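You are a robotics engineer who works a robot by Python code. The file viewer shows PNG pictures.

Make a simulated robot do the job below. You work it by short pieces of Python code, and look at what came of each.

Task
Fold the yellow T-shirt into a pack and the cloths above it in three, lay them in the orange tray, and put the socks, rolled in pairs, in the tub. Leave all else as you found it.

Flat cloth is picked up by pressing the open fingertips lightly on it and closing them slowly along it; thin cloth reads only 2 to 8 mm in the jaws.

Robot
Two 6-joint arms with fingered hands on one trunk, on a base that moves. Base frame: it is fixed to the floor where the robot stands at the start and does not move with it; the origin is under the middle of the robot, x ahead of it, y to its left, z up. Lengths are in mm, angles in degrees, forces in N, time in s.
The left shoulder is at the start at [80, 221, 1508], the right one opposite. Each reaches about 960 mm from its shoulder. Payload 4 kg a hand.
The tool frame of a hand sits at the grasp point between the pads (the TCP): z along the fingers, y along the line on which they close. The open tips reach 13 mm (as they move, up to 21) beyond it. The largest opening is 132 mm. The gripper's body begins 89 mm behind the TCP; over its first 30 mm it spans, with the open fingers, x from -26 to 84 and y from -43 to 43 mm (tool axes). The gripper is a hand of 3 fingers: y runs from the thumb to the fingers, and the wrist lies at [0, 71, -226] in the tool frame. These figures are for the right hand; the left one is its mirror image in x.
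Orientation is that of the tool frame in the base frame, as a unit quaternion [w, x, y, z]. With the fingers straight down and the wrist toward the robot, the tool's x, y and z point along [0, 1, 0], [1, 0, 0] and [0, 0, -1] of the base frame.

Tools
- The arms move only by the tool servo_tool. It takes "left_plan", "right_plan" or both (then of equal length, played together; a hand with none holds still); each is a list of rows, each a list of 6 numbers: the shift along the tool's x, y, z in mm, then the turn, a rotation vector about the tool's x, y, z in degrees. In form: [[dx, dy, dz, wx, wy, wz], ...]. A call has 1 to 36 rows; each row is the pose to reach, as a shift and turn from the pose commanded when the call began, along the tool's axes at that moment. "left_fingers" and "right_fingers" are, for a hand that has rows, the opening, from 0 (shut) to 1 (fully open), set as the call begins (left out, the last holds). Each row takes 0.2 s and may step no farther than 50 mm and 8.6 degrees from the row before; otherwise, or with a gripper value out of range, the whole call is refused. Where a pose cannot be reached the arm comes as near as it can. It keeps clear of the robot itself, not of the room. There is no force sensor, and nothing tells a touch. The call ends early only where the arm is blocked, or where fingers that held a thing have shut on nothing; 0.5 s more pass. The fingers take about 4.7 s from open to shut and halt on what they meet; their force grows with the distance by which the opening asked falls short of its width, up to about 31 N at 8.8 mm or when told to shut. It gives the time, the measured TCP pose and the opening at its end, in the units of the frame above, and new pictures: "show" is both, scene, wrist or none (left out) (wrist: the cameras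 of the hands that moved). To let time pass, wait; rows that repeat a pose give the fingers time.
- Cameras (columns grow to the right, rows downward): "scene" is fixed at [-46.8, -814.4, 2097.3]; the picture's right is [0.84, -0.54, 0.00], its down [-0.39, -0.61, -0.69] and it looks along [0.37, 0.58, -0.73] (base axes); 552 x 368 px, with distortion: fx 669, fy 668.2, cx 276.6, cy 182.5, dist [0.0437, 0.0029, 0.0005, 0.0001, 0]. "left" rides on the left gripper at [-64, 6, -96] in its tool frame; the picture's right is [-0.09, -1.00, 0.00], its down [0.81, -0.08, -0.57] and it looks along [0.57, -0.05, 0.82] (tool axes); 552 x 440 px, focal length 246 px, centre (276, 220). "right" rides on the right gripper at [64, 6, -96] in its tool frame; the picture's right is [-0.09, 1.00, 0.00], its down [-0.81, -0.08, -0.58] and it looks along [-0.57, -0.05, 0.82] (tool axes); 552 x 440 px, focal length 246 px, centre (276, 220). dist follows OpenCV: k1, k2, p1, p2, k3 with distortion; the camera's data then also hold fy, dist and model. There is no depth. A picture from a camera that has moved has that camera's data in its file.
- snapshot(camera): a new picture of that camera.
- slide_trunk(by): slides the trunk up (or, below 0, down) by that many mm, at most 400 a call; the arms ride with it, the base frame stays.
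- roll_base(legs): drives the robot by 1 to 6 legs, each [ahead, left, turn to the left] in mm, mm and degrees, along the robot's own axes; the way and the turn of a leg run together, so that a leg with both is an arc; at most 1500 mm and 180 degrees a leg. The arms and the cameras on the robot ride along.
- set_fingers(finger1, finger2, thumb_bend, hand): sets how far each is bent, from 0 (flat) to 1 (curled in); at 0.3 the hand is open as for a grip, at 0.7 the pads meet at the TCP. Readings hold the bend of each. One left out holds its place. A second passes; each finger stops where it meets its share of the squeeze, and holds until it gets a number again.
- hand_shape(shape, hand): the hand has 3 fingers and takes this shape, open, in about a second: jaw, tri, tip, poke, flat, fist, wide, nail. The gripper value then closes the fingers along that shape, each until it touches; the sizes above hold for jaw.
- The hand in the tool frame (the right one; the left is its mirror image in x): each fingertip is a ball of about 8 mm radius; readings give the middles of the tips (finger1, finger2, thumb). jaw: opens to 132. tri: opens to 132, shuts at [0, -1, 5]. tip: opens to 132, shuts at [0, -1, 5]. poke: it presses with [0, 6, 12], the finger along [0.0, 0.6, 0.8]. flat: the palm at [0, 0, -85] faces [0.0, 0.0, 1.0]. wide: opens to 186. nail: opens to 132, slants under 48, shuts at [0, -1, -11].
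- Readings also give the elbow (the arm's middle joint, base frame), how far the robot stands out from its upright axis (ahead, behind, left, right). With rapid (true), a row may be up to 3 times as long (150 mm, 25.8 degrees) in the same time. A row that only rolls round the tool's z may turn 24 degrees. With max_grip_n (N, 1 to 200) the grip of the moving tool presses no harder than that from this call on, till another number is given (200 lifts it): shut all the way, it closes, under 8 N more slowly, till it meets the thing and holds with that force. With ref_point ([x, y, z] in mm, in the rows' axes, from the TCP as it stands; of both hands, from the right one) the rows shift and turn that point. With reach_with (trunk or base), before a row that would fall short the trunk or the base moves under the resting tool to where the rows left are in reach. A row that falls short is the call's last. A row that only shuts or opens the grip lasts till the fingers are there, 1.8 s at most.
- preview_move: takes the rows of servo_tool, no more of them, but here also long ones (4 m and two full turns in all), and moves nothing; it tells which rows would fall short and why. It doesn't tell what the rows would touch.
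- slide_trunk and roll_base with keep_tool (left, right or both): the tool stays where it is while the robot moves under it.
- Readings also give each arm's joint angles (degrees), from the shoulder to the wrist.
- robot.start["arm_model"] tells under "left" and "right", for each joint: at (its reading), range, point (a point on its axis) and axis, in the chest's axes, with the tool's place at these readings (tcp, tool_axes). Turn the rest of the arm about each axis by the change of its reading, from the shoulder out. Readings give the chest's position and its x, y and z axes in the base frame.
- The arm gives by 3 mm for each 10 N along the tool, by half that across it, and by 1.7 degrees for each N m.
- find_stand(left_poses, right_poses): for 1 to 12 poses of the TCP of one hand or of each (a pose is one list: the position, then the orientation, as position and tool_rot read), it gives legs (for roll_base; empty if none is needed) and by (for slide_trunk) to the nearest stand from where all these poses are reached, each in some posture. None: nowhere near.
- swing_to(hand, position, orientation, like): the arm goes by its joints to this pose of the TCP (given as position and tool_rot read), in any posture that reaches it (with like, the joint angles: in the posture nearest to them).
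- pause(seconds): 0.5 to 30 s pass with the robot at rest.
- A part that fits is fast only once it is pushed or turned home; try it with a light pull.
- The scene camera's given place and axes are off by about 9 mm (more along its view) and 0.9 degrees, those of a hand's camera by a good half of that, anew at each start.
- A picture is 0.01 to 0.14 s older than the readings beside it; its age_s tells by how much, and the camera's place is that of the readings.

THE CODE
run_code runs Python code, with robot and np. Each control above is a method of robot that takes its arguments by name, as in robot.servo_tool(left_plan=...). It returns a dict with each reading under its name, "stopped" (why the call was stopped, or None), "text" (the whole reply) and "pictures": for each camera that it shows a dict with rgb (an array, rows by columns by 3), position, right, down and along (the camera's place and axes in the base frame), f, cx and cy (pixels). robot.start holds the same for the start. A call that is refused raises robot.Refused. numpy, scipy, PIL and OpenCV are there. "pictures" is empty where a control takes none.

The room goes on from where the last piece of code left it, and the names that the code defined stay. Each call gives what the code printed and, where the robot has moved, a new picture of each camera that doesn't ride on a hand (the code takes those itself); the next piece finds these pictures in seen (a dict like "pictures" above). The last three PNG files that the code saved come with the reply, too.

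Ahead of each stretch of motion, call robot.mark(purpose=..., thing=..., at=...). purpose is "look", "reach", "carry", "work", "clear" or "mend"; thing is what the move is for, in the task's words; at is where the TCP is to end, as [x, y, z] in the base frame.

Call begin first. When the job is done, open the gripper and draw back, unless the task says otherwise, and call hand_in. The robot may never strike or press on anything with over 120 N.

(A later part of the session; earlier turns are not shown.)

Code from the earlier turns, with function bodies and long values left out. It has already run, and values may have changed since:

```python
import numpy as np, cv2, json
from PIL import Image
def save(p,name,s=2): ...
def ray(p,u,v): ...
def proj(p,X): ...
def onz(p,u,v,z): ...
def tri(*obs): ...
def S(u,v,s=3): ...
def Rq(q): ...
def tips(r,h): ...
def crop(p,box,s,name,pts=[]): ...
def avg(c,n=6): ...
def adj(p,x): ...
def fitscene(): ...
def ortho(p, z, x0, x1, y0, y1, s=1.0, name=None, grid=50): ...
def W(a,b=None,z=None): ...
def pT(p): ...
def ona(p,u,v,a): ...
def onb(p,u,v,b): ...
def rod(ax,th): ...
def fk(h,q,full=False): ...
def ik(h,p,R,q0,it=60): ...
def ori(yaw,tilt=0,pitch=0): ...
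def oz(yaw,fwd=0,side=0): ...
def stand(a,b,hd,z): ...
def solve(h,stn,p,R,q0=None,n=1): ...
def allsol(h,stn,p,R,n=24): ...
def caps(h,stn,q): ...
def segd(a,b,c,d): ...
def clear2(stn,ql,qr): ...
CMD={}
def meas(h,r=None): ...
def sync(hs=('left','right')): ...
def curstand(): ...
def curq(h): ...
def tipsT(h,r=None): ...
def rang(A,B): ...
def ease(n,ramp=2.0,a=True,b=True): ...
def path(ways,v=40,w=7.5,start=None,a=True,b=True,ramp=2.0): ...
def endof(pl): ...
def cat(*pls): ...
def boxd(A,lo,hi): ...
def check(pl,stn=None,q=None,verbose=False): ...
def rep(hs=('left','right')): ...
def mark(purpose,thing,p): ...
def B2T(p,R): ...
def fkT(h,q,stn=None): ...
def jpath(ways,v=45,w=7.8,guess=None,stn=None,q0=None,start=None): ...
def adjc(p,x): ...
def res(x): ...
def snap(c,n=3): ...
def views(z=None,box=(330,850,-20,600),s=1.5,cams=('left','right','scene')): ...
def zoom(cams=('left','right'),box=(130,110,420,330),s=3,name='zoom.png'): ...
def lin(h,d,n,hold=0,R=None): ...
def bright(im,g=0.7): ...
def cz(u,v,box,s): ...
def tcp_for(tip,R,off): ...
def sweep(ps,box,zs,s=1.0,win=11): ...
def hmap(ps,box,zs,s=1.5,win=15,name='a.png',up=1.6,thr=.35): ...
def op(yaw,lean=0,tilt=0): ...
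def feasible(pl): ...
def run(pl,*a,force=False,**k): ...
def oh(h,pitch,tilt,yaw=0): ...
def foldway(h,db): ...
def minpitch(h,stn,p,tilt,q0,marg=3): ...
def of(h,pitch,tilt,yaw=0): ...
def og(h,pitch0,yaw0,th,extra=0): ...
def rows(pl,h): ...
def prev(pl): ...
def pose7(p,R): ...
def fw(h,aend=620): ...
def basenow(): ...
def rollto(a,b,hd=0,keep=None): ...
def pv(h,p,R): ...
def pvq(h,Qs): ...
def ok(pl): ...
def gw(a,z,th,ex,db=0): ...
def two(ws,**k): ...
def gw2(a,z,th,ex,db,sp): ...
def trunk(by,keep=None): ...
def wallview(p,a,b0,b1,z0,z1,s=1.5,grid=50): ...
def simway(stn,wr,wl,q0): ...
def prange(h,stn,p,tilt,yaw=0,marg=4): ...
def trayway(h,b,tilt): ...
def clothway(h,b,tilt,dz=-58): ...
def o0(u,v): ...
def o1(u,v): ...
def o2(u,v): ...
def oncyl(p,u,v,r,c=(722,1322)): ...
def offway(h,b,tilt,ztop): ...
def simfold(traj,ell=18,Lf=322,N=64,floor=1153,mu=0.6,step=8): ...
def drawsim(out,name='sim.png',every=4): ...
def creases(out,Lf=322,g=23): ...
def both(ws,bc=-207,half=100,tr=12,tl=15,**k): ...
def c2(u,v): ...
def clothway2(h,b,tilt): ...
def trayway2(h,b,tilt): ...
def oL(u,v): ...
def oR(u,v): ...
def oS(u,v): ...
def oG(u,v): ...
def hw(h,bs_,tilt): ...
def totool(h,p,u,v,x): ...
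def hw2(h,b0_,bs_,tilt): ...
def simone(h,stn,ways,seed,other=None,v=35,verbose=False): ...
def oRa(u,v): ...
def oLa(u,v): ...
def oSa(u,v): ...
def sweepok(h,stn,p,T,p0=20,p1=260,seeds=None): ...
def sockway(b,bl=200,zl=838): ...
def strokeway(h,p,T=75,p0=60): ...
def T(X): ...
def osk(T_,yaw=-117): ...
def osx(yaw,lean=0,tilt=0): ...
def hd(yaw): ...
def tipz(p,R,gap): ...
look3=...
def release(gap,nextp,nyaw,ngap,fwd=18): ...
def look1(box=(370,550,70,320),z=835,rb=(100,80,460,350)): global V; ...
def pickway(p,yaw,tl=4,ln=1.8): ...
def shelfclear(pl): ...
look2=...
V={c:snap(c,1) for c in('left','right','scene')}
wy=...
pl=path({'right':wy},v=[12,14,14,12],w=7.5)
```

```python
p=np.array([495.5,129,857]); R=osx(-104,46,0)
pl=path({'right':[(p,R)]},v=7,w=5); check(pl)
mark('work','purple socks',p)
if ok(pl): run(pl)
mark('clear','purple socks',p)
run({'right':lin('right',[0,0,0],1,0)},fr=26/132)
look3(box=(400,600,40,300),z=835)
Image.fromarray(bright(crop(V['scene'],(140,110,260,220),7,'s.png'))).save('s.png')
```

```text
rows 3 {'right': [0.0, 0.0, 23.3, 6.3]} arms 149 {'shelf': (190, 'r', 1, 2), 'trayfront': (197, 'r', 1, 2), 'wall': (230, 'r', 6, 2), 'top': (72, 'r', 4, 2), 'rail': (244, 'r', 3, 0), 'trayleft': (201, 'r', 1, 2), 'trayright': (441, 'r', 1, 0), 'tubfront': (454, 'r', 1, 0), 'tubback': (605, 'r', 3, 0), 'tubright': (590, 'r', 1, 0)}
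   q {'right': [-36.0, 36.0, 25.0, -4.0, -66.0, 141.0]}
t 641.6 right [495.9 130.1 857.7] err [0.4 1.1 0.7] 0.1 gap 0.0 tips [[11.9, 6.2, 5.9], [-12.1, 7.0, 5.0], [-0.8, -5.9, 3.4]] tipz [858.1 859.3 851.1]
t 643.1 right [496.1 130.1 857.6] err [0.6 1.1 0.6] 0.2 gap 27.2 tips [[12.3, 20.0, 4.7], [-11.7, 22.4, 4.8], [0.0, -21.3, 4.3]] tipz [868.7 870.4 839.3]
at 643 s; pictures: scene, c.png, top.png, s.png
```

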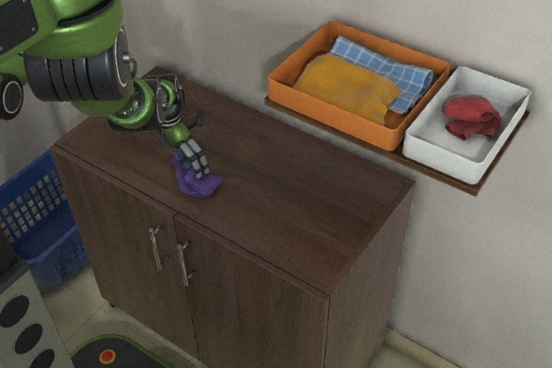

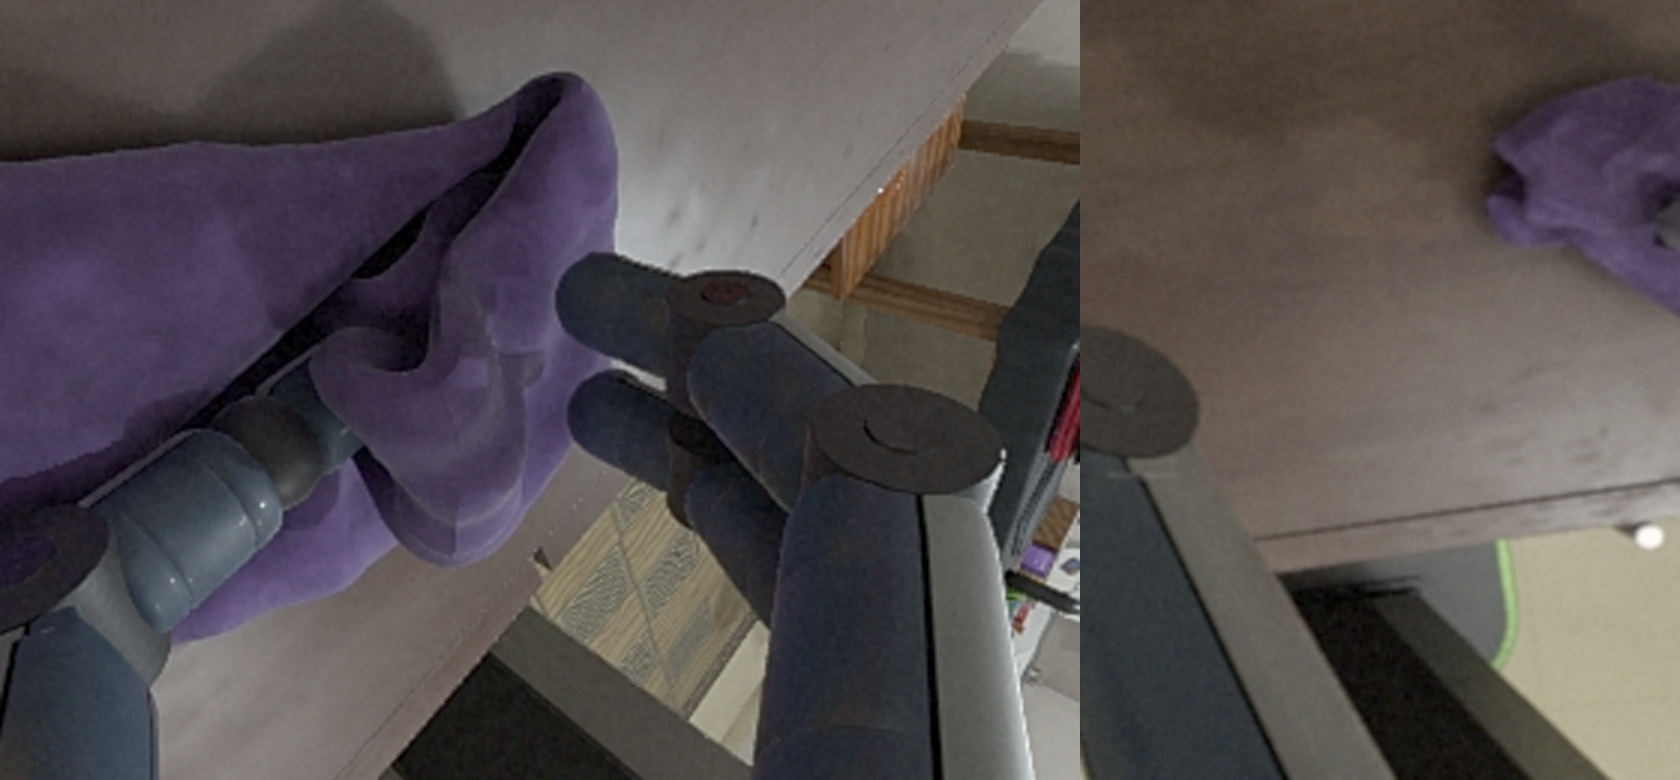

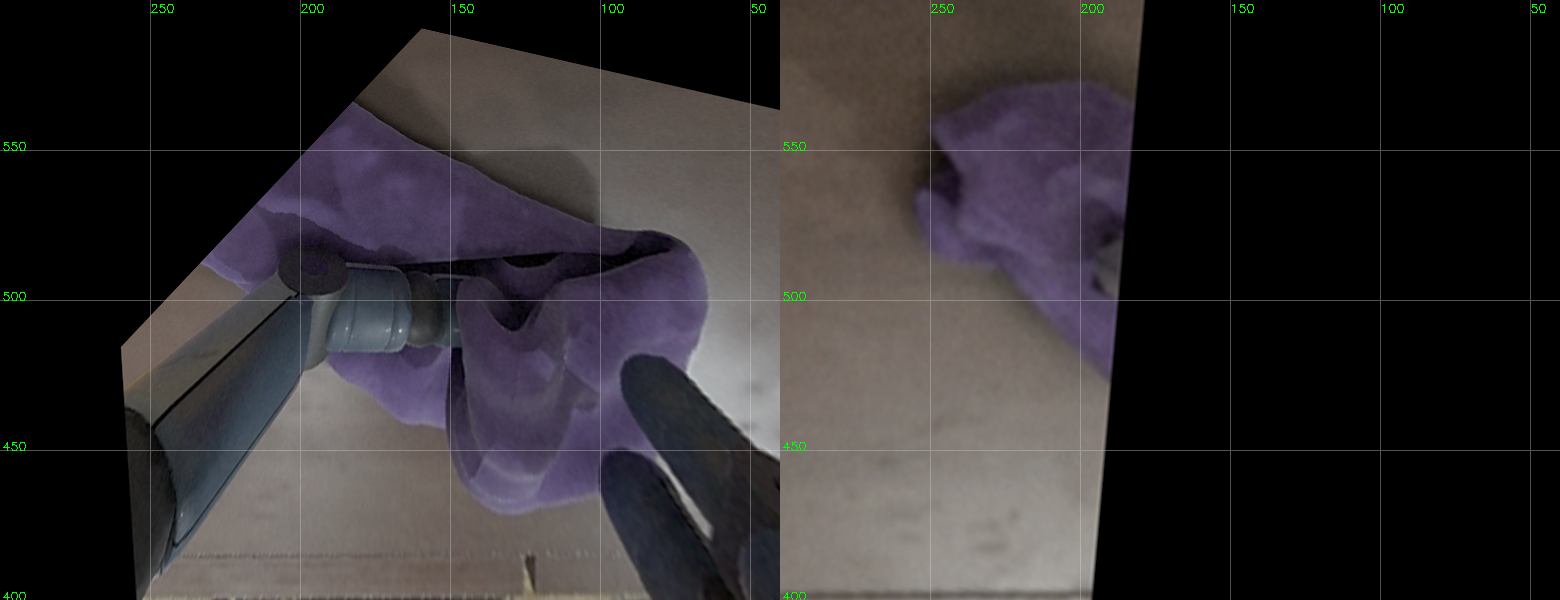

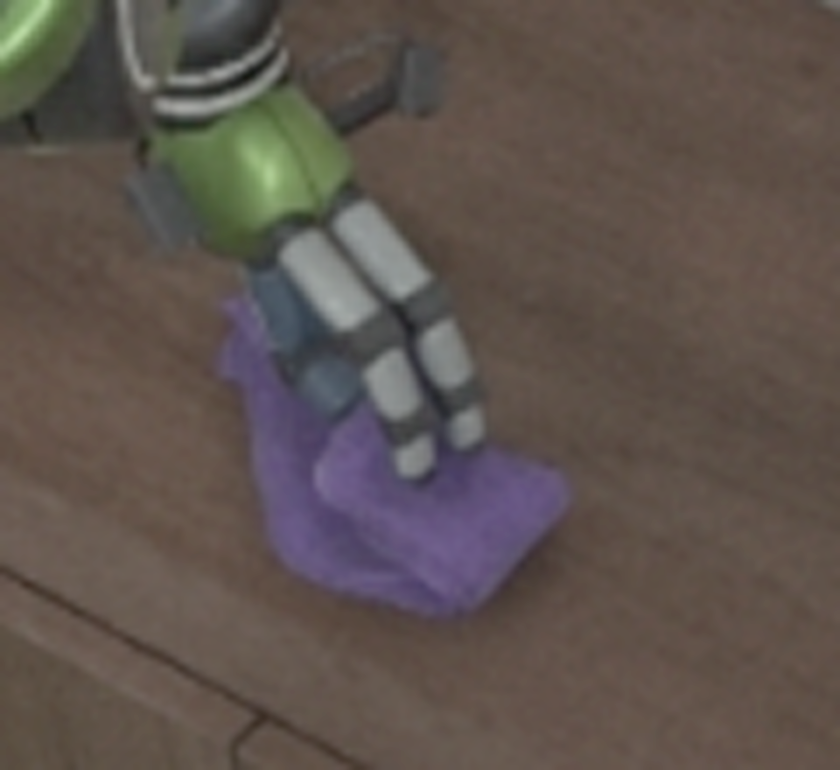

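```python
print([onz(V['scene'],*cz(u,v,(140,110),7),832).round() for u,v in[(570,490),(520,555),(470,610)]],[onz(V['scene'],*cz(u,v,(140,110),7),855).round() for u,v in[(318,480),(360,415)]])
def thumbpose(tp,R,gap): return np.array(tp,float)-R@np.array([0,-gap/2-8.3,4.2])
p0,R0=CMD['right']; t0=p0+R0@np.array([0,-21.3,4.3]); print(t0)
n=15; pl=[]
for i in range(1,n+1):
    g=min(102,27+28*max(0,.2*i-.3)); u=np.clip((i-2)/(n-2),0,1); u=u*u*(3-2*u); w_=np.clip(i/7,0,1); w_=w_*w_*(3-2*w_)
    R=osx(-104+7*u,46-30*u,0); tp=t0+w_*np.array([1,29,1.5])+u*np.array([-6,0,4])
    pl.append((thumbpose(tp,R,g),R))
pl={'right':pl}; check(pl); print(ok(pl)); print(tipz(*pl['right'][-1],102))
```

```text
[array([529.,  83., 832.]), array([493.,  78., 832.]), array([461.,  77., 832.])] [array([465., 148., 855.]), array([500., 157., 855.])]
[498.3 140.4 838.7]
rows 15 {'right': [0.0, 0.0, 22.2, 6.4]} arms 141 {'shelf': (97, 'r', 3, 14), 'trayfront': (113, 'r', 3, 14), 'wall': (230, 'r', 6, 0), 'top': (72, 'r', 4, 0), 'rail': (239, 'r', 3, 5), 'trayleft': (115, 'r', 3, 14), 'trayright': (403, 'r', 1, 14), 'tubfront': (415, 'r', 1, 14), 'tubback': (515, 'r', 3, 14), 'tubright': (548, 'r', 1, 14)}
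   q {'right': [-24.0, 10.0, 73.0, 22.0, -71.0, 116.0]}
True
[[491.4  54.8 876. ]
 [467.5  57.7 876. ]
 [493.4 169.6 844.3]]
at 643 s; pictures: scene
```

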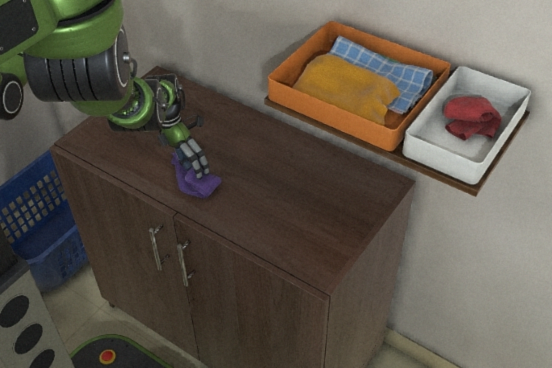

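```python
n=15; pl=[]
for i in range(1,n+1):
    g=min(102,27+28*max(0,.2*i-.3)); u=np.clip((i-2)/(n-2),0,1); u=u*u*(3-2*u); w_=np.clip(i/7,0,1); w_=w_*w_*(3-2*w_)
    R=osx(-104+10*u,46-30*u,0); tp=t0+w_*np.array([1,29,1.5])+u*np.array([-6,0,4])
    pl.append((thumbpose(tp,R,g),R))
pl={'right':pl}
mark('reach','purple socks',pl['right'][-1][0])
if ok(pl): run(pl,fr=102/132)
look3(box=(400,600,30,290),z=835)
Image.fromarray(bright(crop(V['scene'],(140,110,260,220),7,'s.png'))).save('s.png')
```

```text
t 646.5 right [489.4 114.1 865.5] err [-0.   0.5  0.9] 0.3 gap 102.4 tips [[12.1, 59.2, 5.1], [-12.4, 58.8, 5.3], [0.5, -60.7, 3.9]] tipz [877.2 876.8 844.8]
at 647 s; pictures: scene, c.png, top.png, s.png
```

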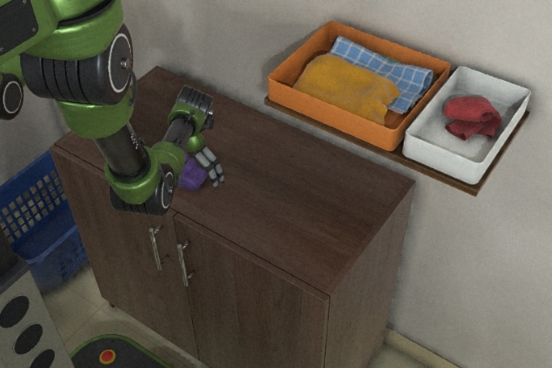

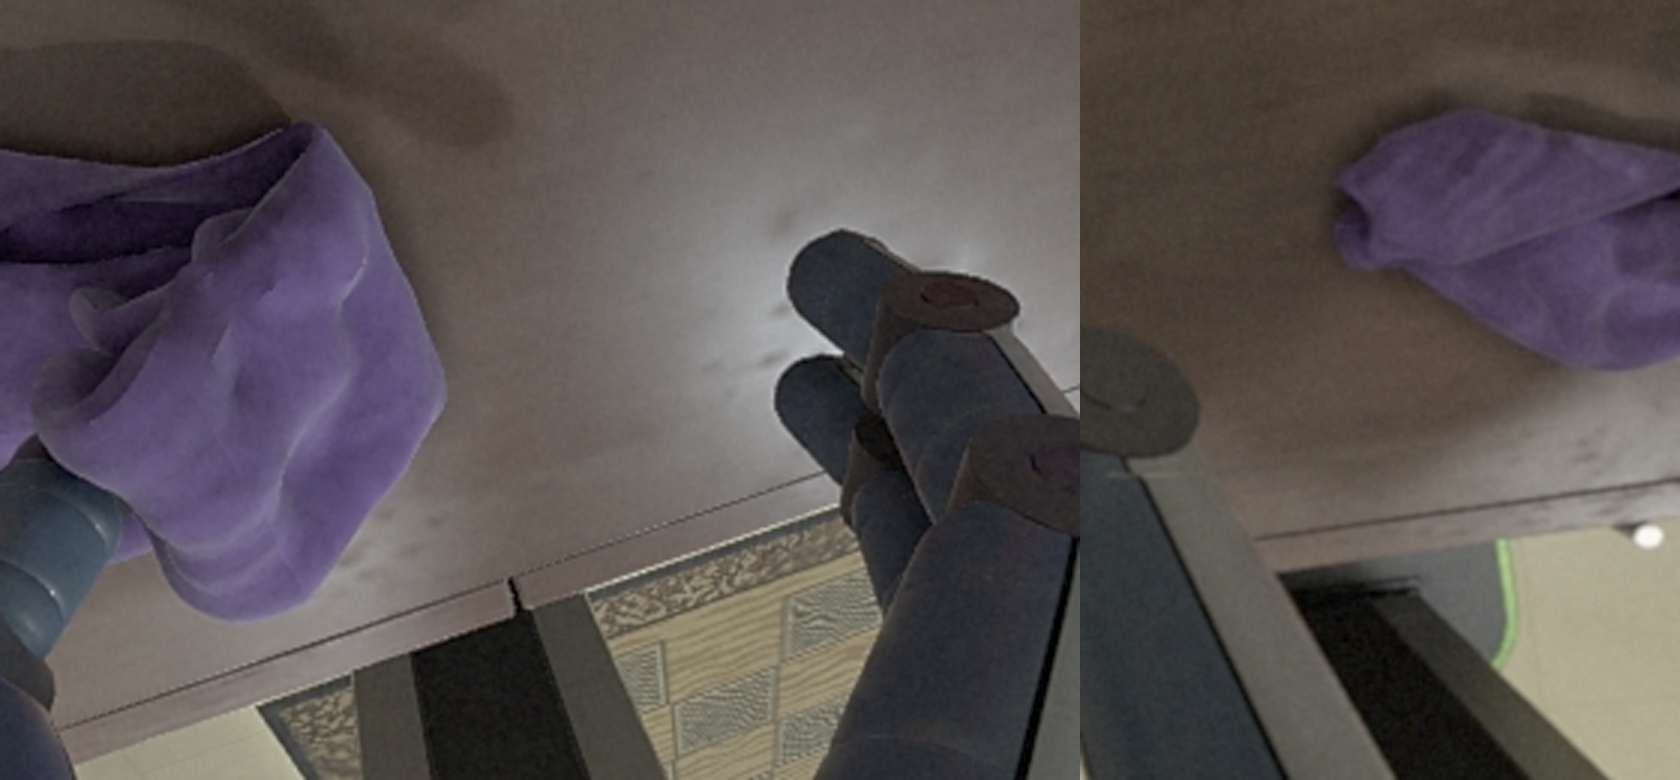

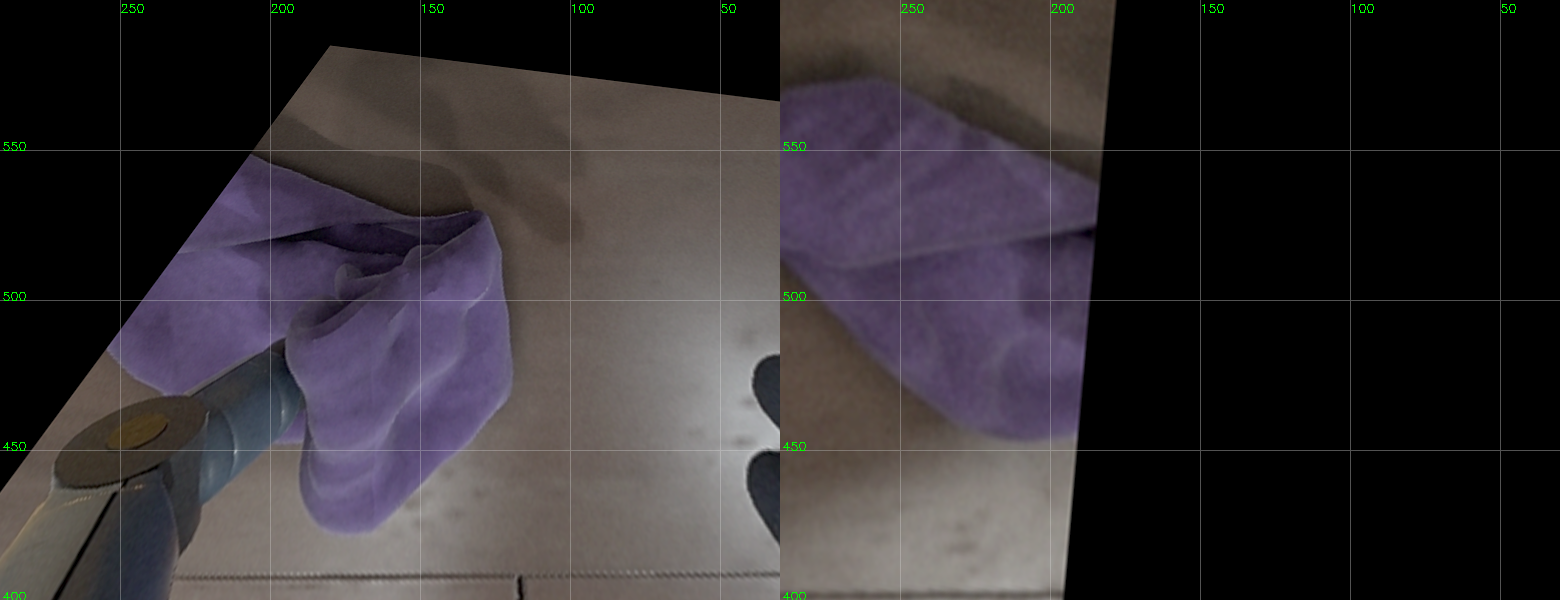

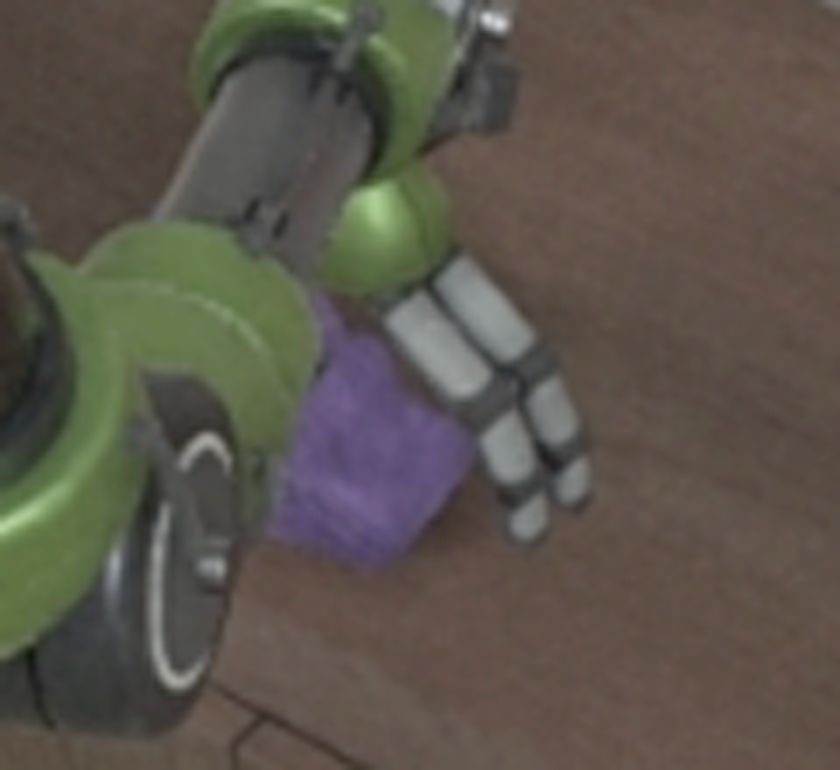

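```python
V={c:snap(c,4) for c in('right','left','scene')}
tp=[proj(V['right'],x) for x in tipz(*meas('right'),102)]
Image.fromarray(bright(crop(V['right'],(0,90,280,330),5,'c.png',tp),.55)).save('c.png')
Image.fromarray(bright(crop(V['left'],(412,150,552,290),6,'s.png'),.55)).save('s.png')
print(V['right']['position'],tp)
```

```text
[559.2 123.8 966. ] [array([383. , 183.8]), array([375.7, 224.5]), array([149.9, 222.7])]
at 647 s; pictures: c.png, s.png
```

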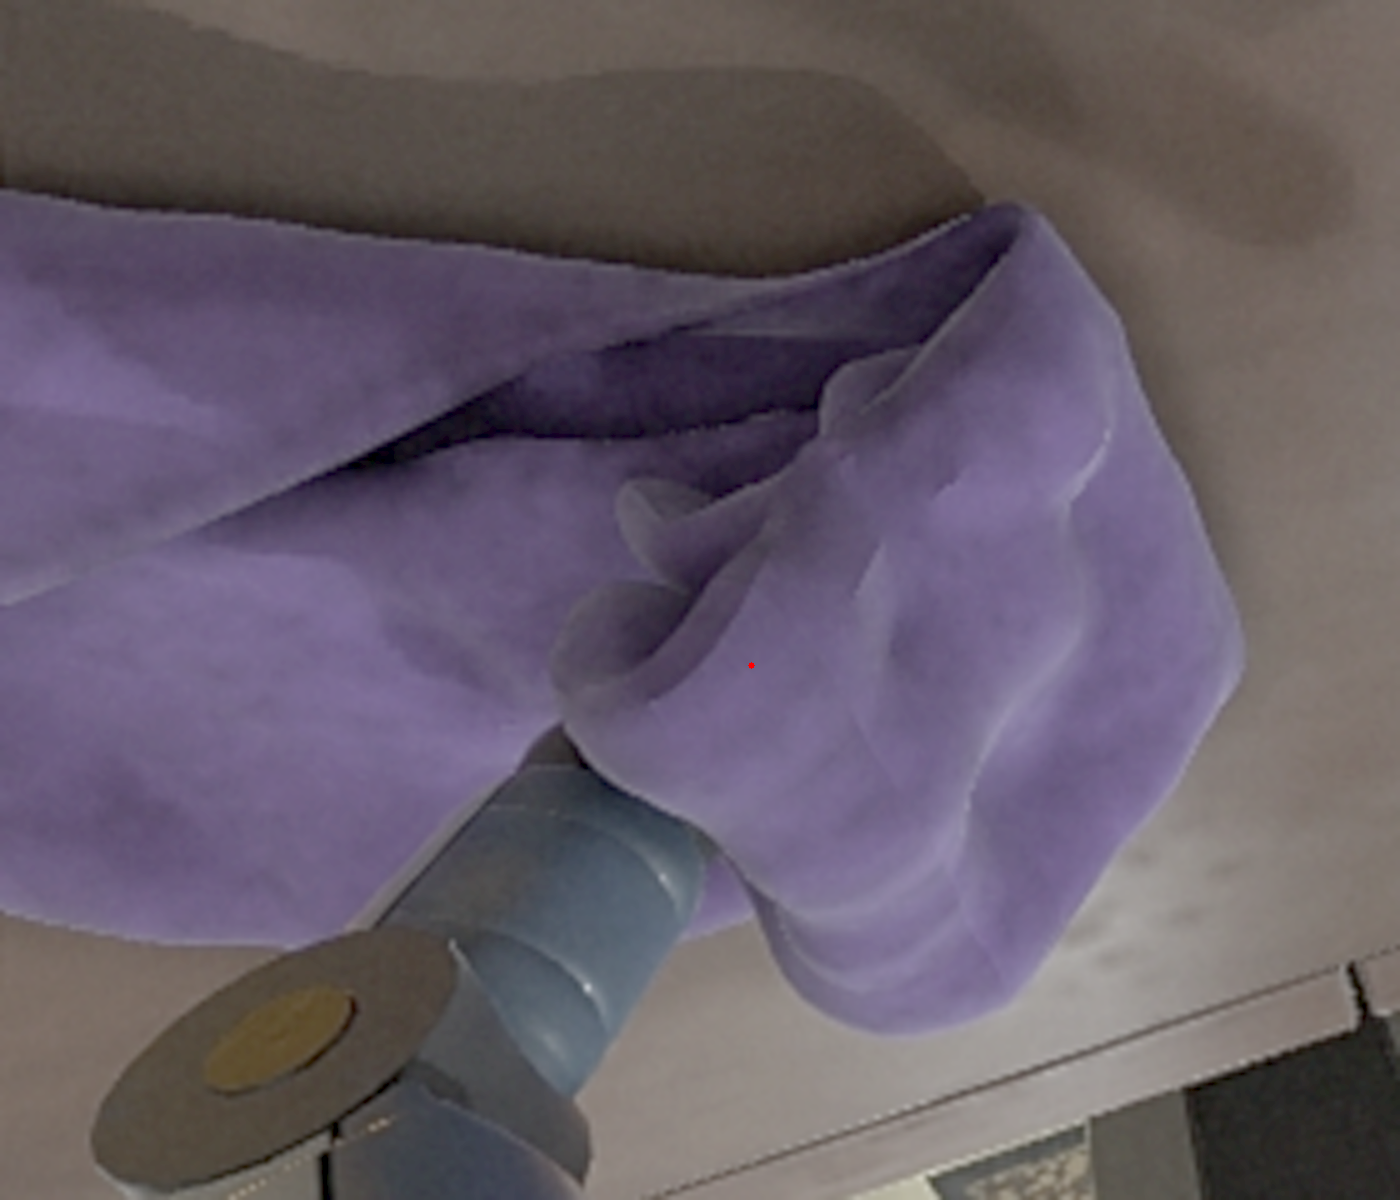

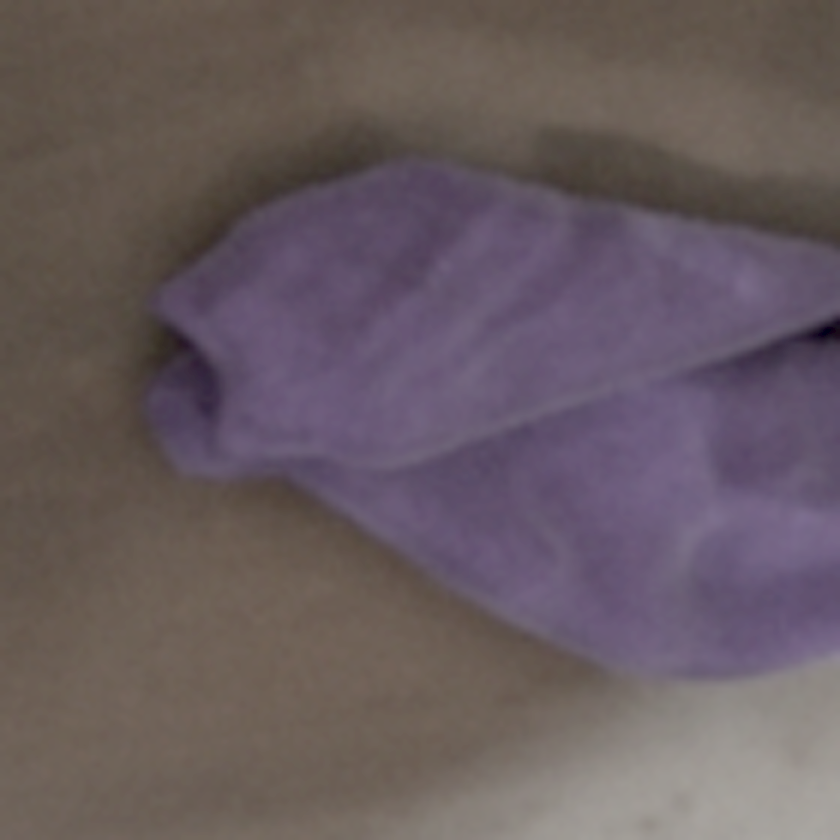

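```python
t0=np.array([493.4,169.6,844.3]); n=17; pl=[]
for i in range(1,n+1):
    g=max(19,102-28*max(0,.2*i-.3)); u=np.clip(i/(n-2),0,1); u=u*u*(3-2*u); w_=np.clip((i-8)/(n-9),0,1); w_=w_*w_*(3-2*w_)
    R=osx(-94+4*u,16-7*u,0); tp=t0+u*np.array([-2,0,-3])+w_*np.array([-2,-13,0])
    pl.append((thumbpose(tp,R,g),R))
pl={'right':pl}; print(tipz(*pl['right'][-1],19))
mark('work','purple socks',pl['right'][-1][0])
if ok(pl): run(pl,fr=19/132,max_grip_n=8)
V={c:snap(c,3) for c in('right','left','scene')}
Image.fromarray(bright(crop(V['right'],(110,90,390,330),4,'c.png'),.55)).save('c.png')
Image.fromarray(bright(np.hstack([crop(V['left'],(412,150,552,290),5,'s.png'),crop(V['scene'],(140,120,240,220),7,'s.png')]),.55)).save('s.png')
```

```text
[[501.4 121.6 846. ]
 [477.4 121.6 846. ]
 [489.4 156.8 841.5]]
t 650.2 right [489.1 139.4 849.5] err [-0.3 -0.3  1.3] 0.1 gap 11.5 tips [[11.9, 13.0, 5.0], [-12.3, 14.3, 5.3], [-0.1, -15.1, 4.4]] tipz [846.6 846.5 842.8]
at 650 s; pictures: scene, c.png, s.png
```

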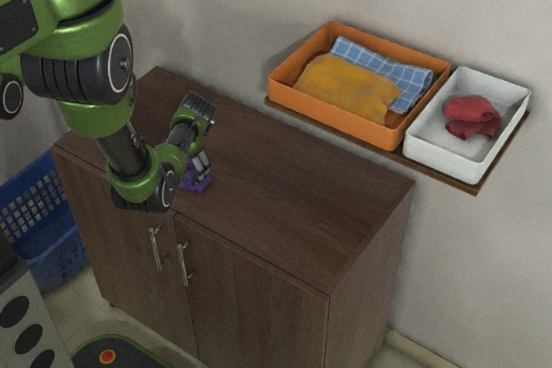

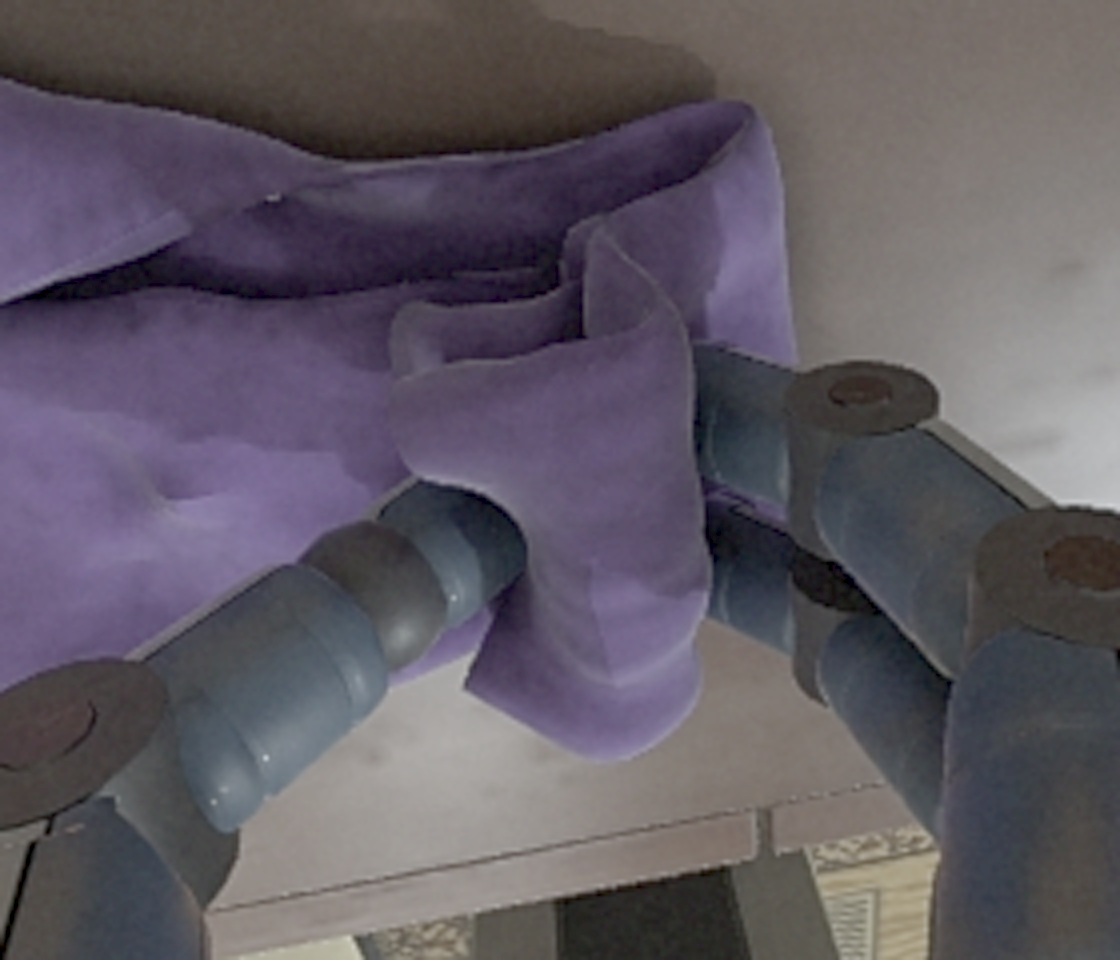

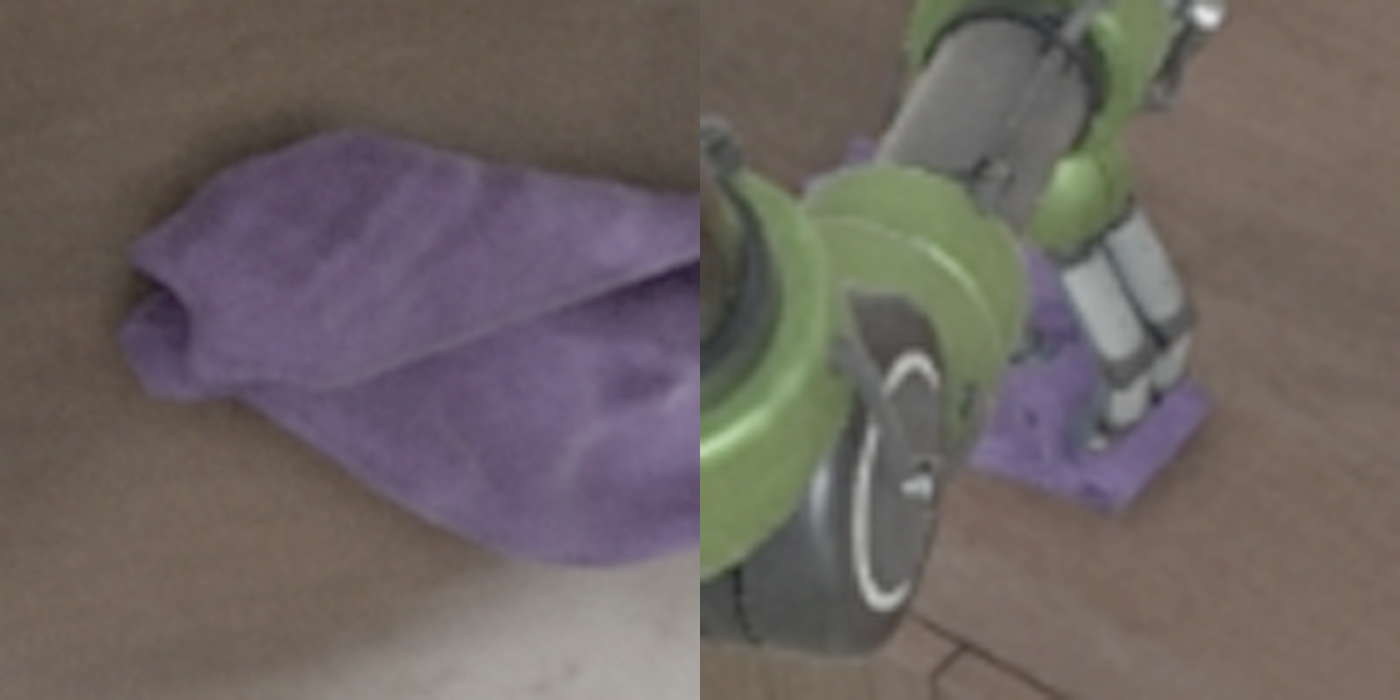

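```python
def fingpose(fp,R,gap): return np.array(fp,float)-R@np.array([0,gap/2+8,5.])
sm=lambda x:(lambda u:u*u*(3-2*u))(np.clip(x,0,1))
f0=np.array([489.4,125.6,845.5]); n=9; pl=[]
for i in range(1,n+1):
    g=min(52,11.5+28*max(0,.2*i-.1)); u=sm((i-1)/(n-1))
    R=osx(-90,9-8*sm(i/5),0); fp=f0+np.array([0,25*u,2*u+4*np.sin(np.pi*u)])
    pl.append((fingpose(fp,R,g),R))
pl={'right':pl}; print(tipz(*pl['right'][-1],52))
mark('work','purple socks',pl['right'][-1][0])
if ok(pl): run(pl,fr=52/132,max_grip_n=20)
V={c:snap(c,3) for c in('right','left','scene')}
Image.fromarray(bright(crop(V['right'],(110,90,390,330),4,'c.png'),.55)).save('c.png')
Image.fromarray(bright(np.hstack([crop(V['left'],(412,150,552,290),5,'s.png'),crop(V['scene'],(140,120,240,220),7,'s.png')]),.55)).save('s.png')
Image.fromarray(bright(np.hstack([ortho(V[c],835,400,600,70,330,3) for c in('right','left')]))).save('top.png')
```

```text
[[501.4 150.6 847.5]
 [477.4 150.6 847.5]
 [489.4 219.1 847.3]]
t 652.4 right [489.2 184.6 853. ] err [-0.2 -0.1  1.1] 0.3 gap 51.5 tips [[12.5, 33.0, 4.9], [-11.5, 34.8, 5.1], [0.3, -34.7, 4.0]] tipz [848.7 848.5 848.4]
at 653 s; pictures: scene, c.png, s.png, top.png
```

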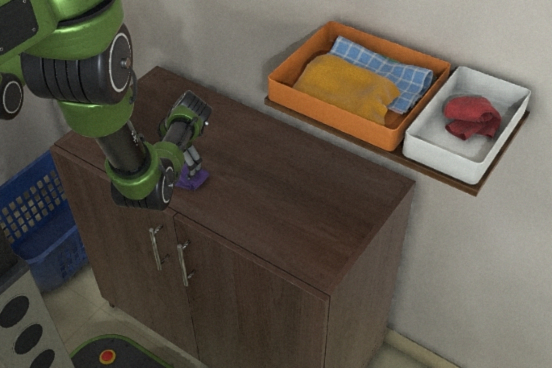

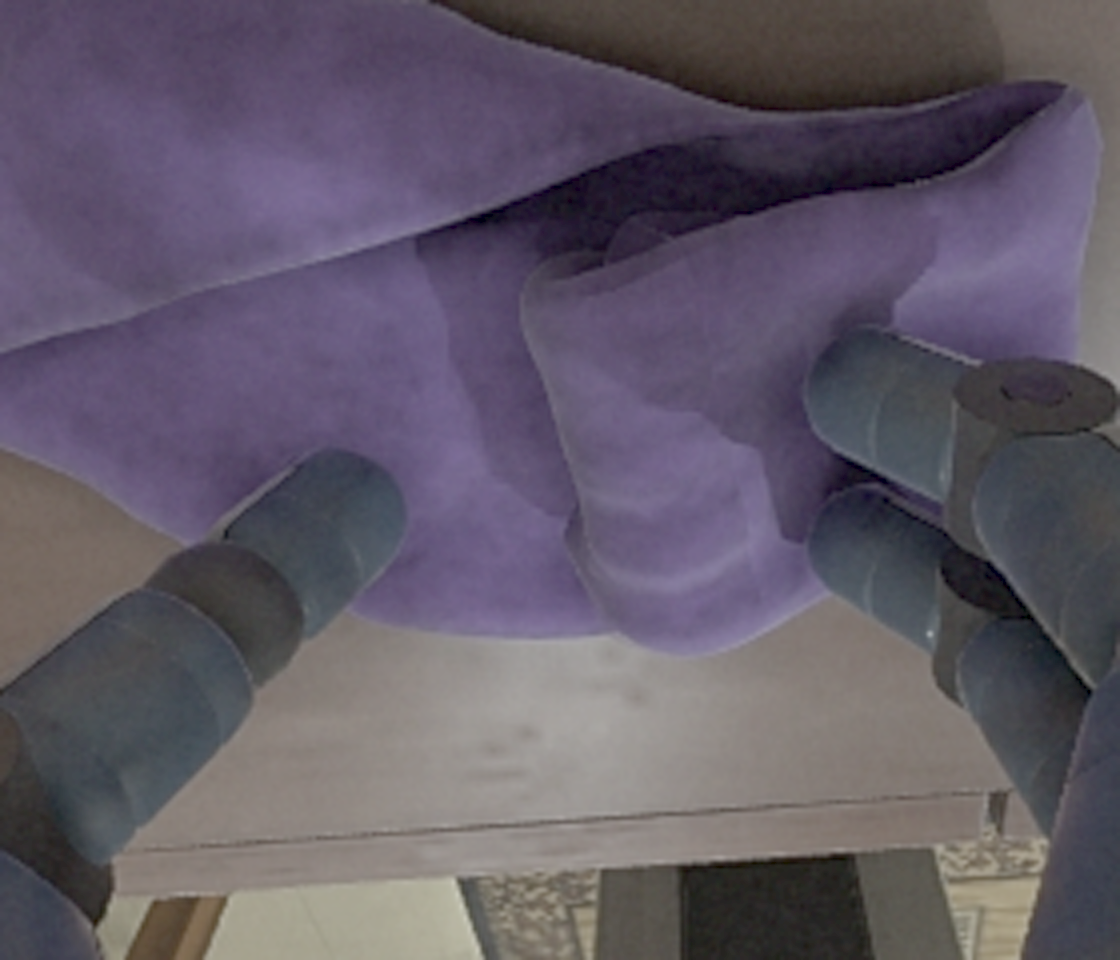

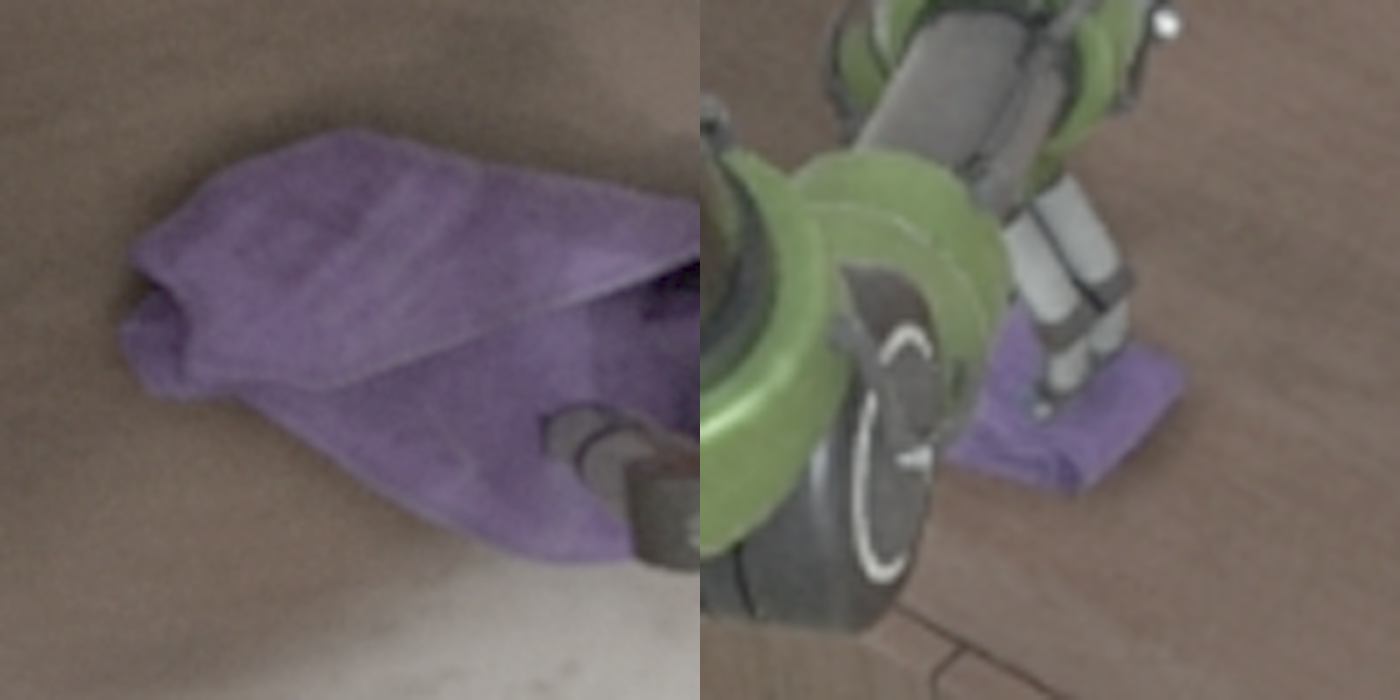

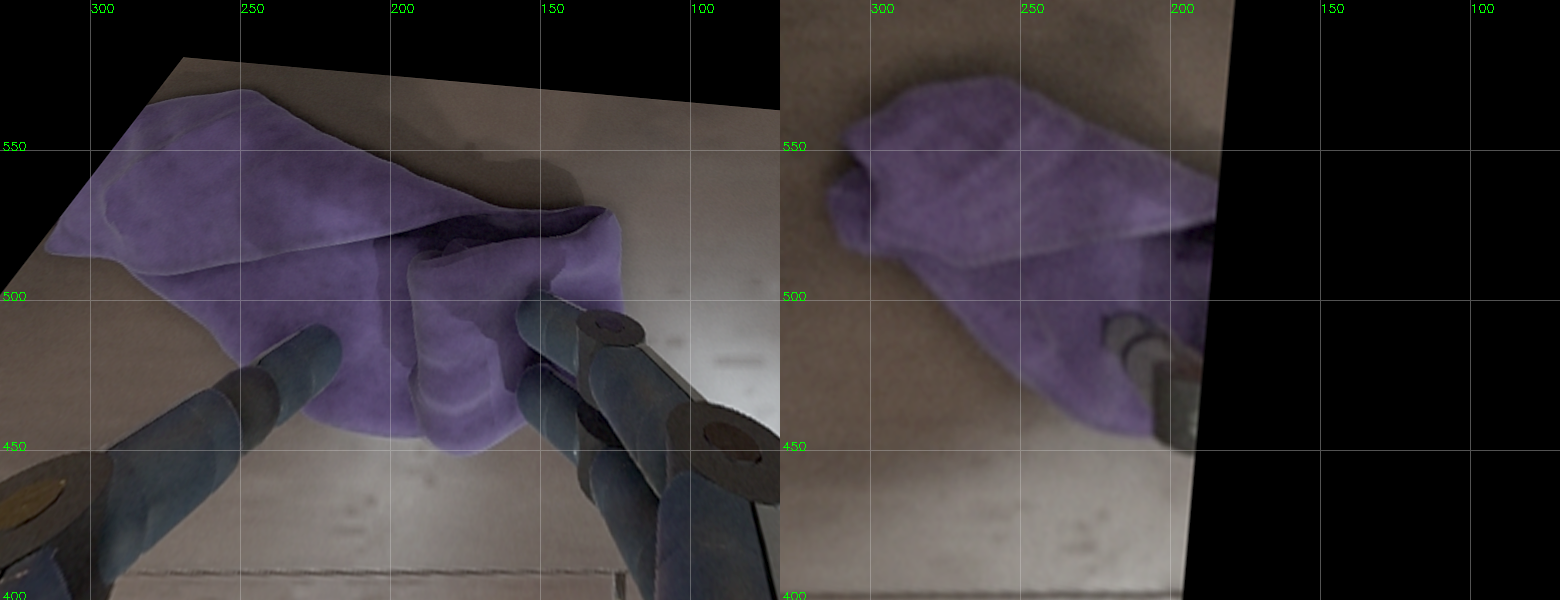

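```python
f0=np.array([489.4,150.6,847.5]); n=10; pl=[]
for i in range(1,n+1):
    g=min(84,52+28*max(0,.2*i-.1)); u=sm((i-1)/(n-3)); v_=i/n
    lift=12*sm(i/3)*(1-sm((i-6)/4))
    fp=f0+np.array([-4*u,-41*u,lift-10*sm((i-6)/4)])
    tz=847.3+5*sm(i/3)-11*sm((i-5)/5)
    lean=np.degrees(np.arcsin((fp[2]-tz+.8)/(g+16.3)))
    R=osx(-90-7*sm(v_),lean,0)
    pl.append((fingpose(fp,R,g),R))
pl={'right':pl}; print([tipz(*x,min(84,52+28*(.2*i+.1)))[[0,2]][:,1:].round().tolist() for i,x in enumerate(pl['right'])]); check(pl)
mark('reach','purple socks',pl['right'][-1][0])
if ok(pl): run(pl,fr=84/132)
V={c:snap(c,3) for c in('right','left','scene')}
Image.fromarray(bright(crop(V['right'],(110,90,410,330),4,'c.png'),.55)).save('c.png')
Image.fromarray(bright(np.hstack([ortho(V[c],835,400,600,70,330,3) for c in('right','left')]))).save('top.png')
```

```text
[[[151.0, 851.0], [222.0, 849.0]], [[148.0, 856.0], [225.0, 851.0]], [[142.0, 860.0], [225.0, 852.0]], [[134.0, 860.0], [222.0, 852.0]], [[125.0, 860.0], [219.0, 852.0]], [[117.0, 860.0], [216.0, 851.0]], [[111.0, 856.0], [212.0, 849.0]], [[108.0, 848.0], [209.0, 845.0]], [[108.0, 841.0], [209.0, 843.0]], [[108.0, 838.0], [209.0, 842.0]]]
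rows 10 {'right': [0.0, 0.0, 49.0, 3.5]} arms 235 {'shelf': (96, 'r', 3, 9), 'trayfront': (117, 'r', 3, 9), 'wall': (250, 'r', 6, 8), 'top': (94, 'r', 4, 9), 'rail': (256, 'r', 3, 2), 'trayleft': (120, 'r', 3, 9), 'trayright': (389, 'r', 3, 9), 'tubfront': (406, 'r', 3, 9), 'tubback': (507, 'r', 3, 9), 'tubright': (538, 'r', 1, 9)}
   q {'right': [-21.0, 9.0, 68.0, 42.0, -62.0, 103.0]}
t 655.0 right [491.8 158.8 845.2] err [ 0.4 -0.3  1.2] 0.2 gap 84.2 tips [[11.2, 50.0, 4.9], [-11.6, 50.2, 5.8], [-0.2, -51.2, 4.2]] tipz [838.7 837.8 842.6]
at 655 s; pictures: scene, c.png, top.png
```

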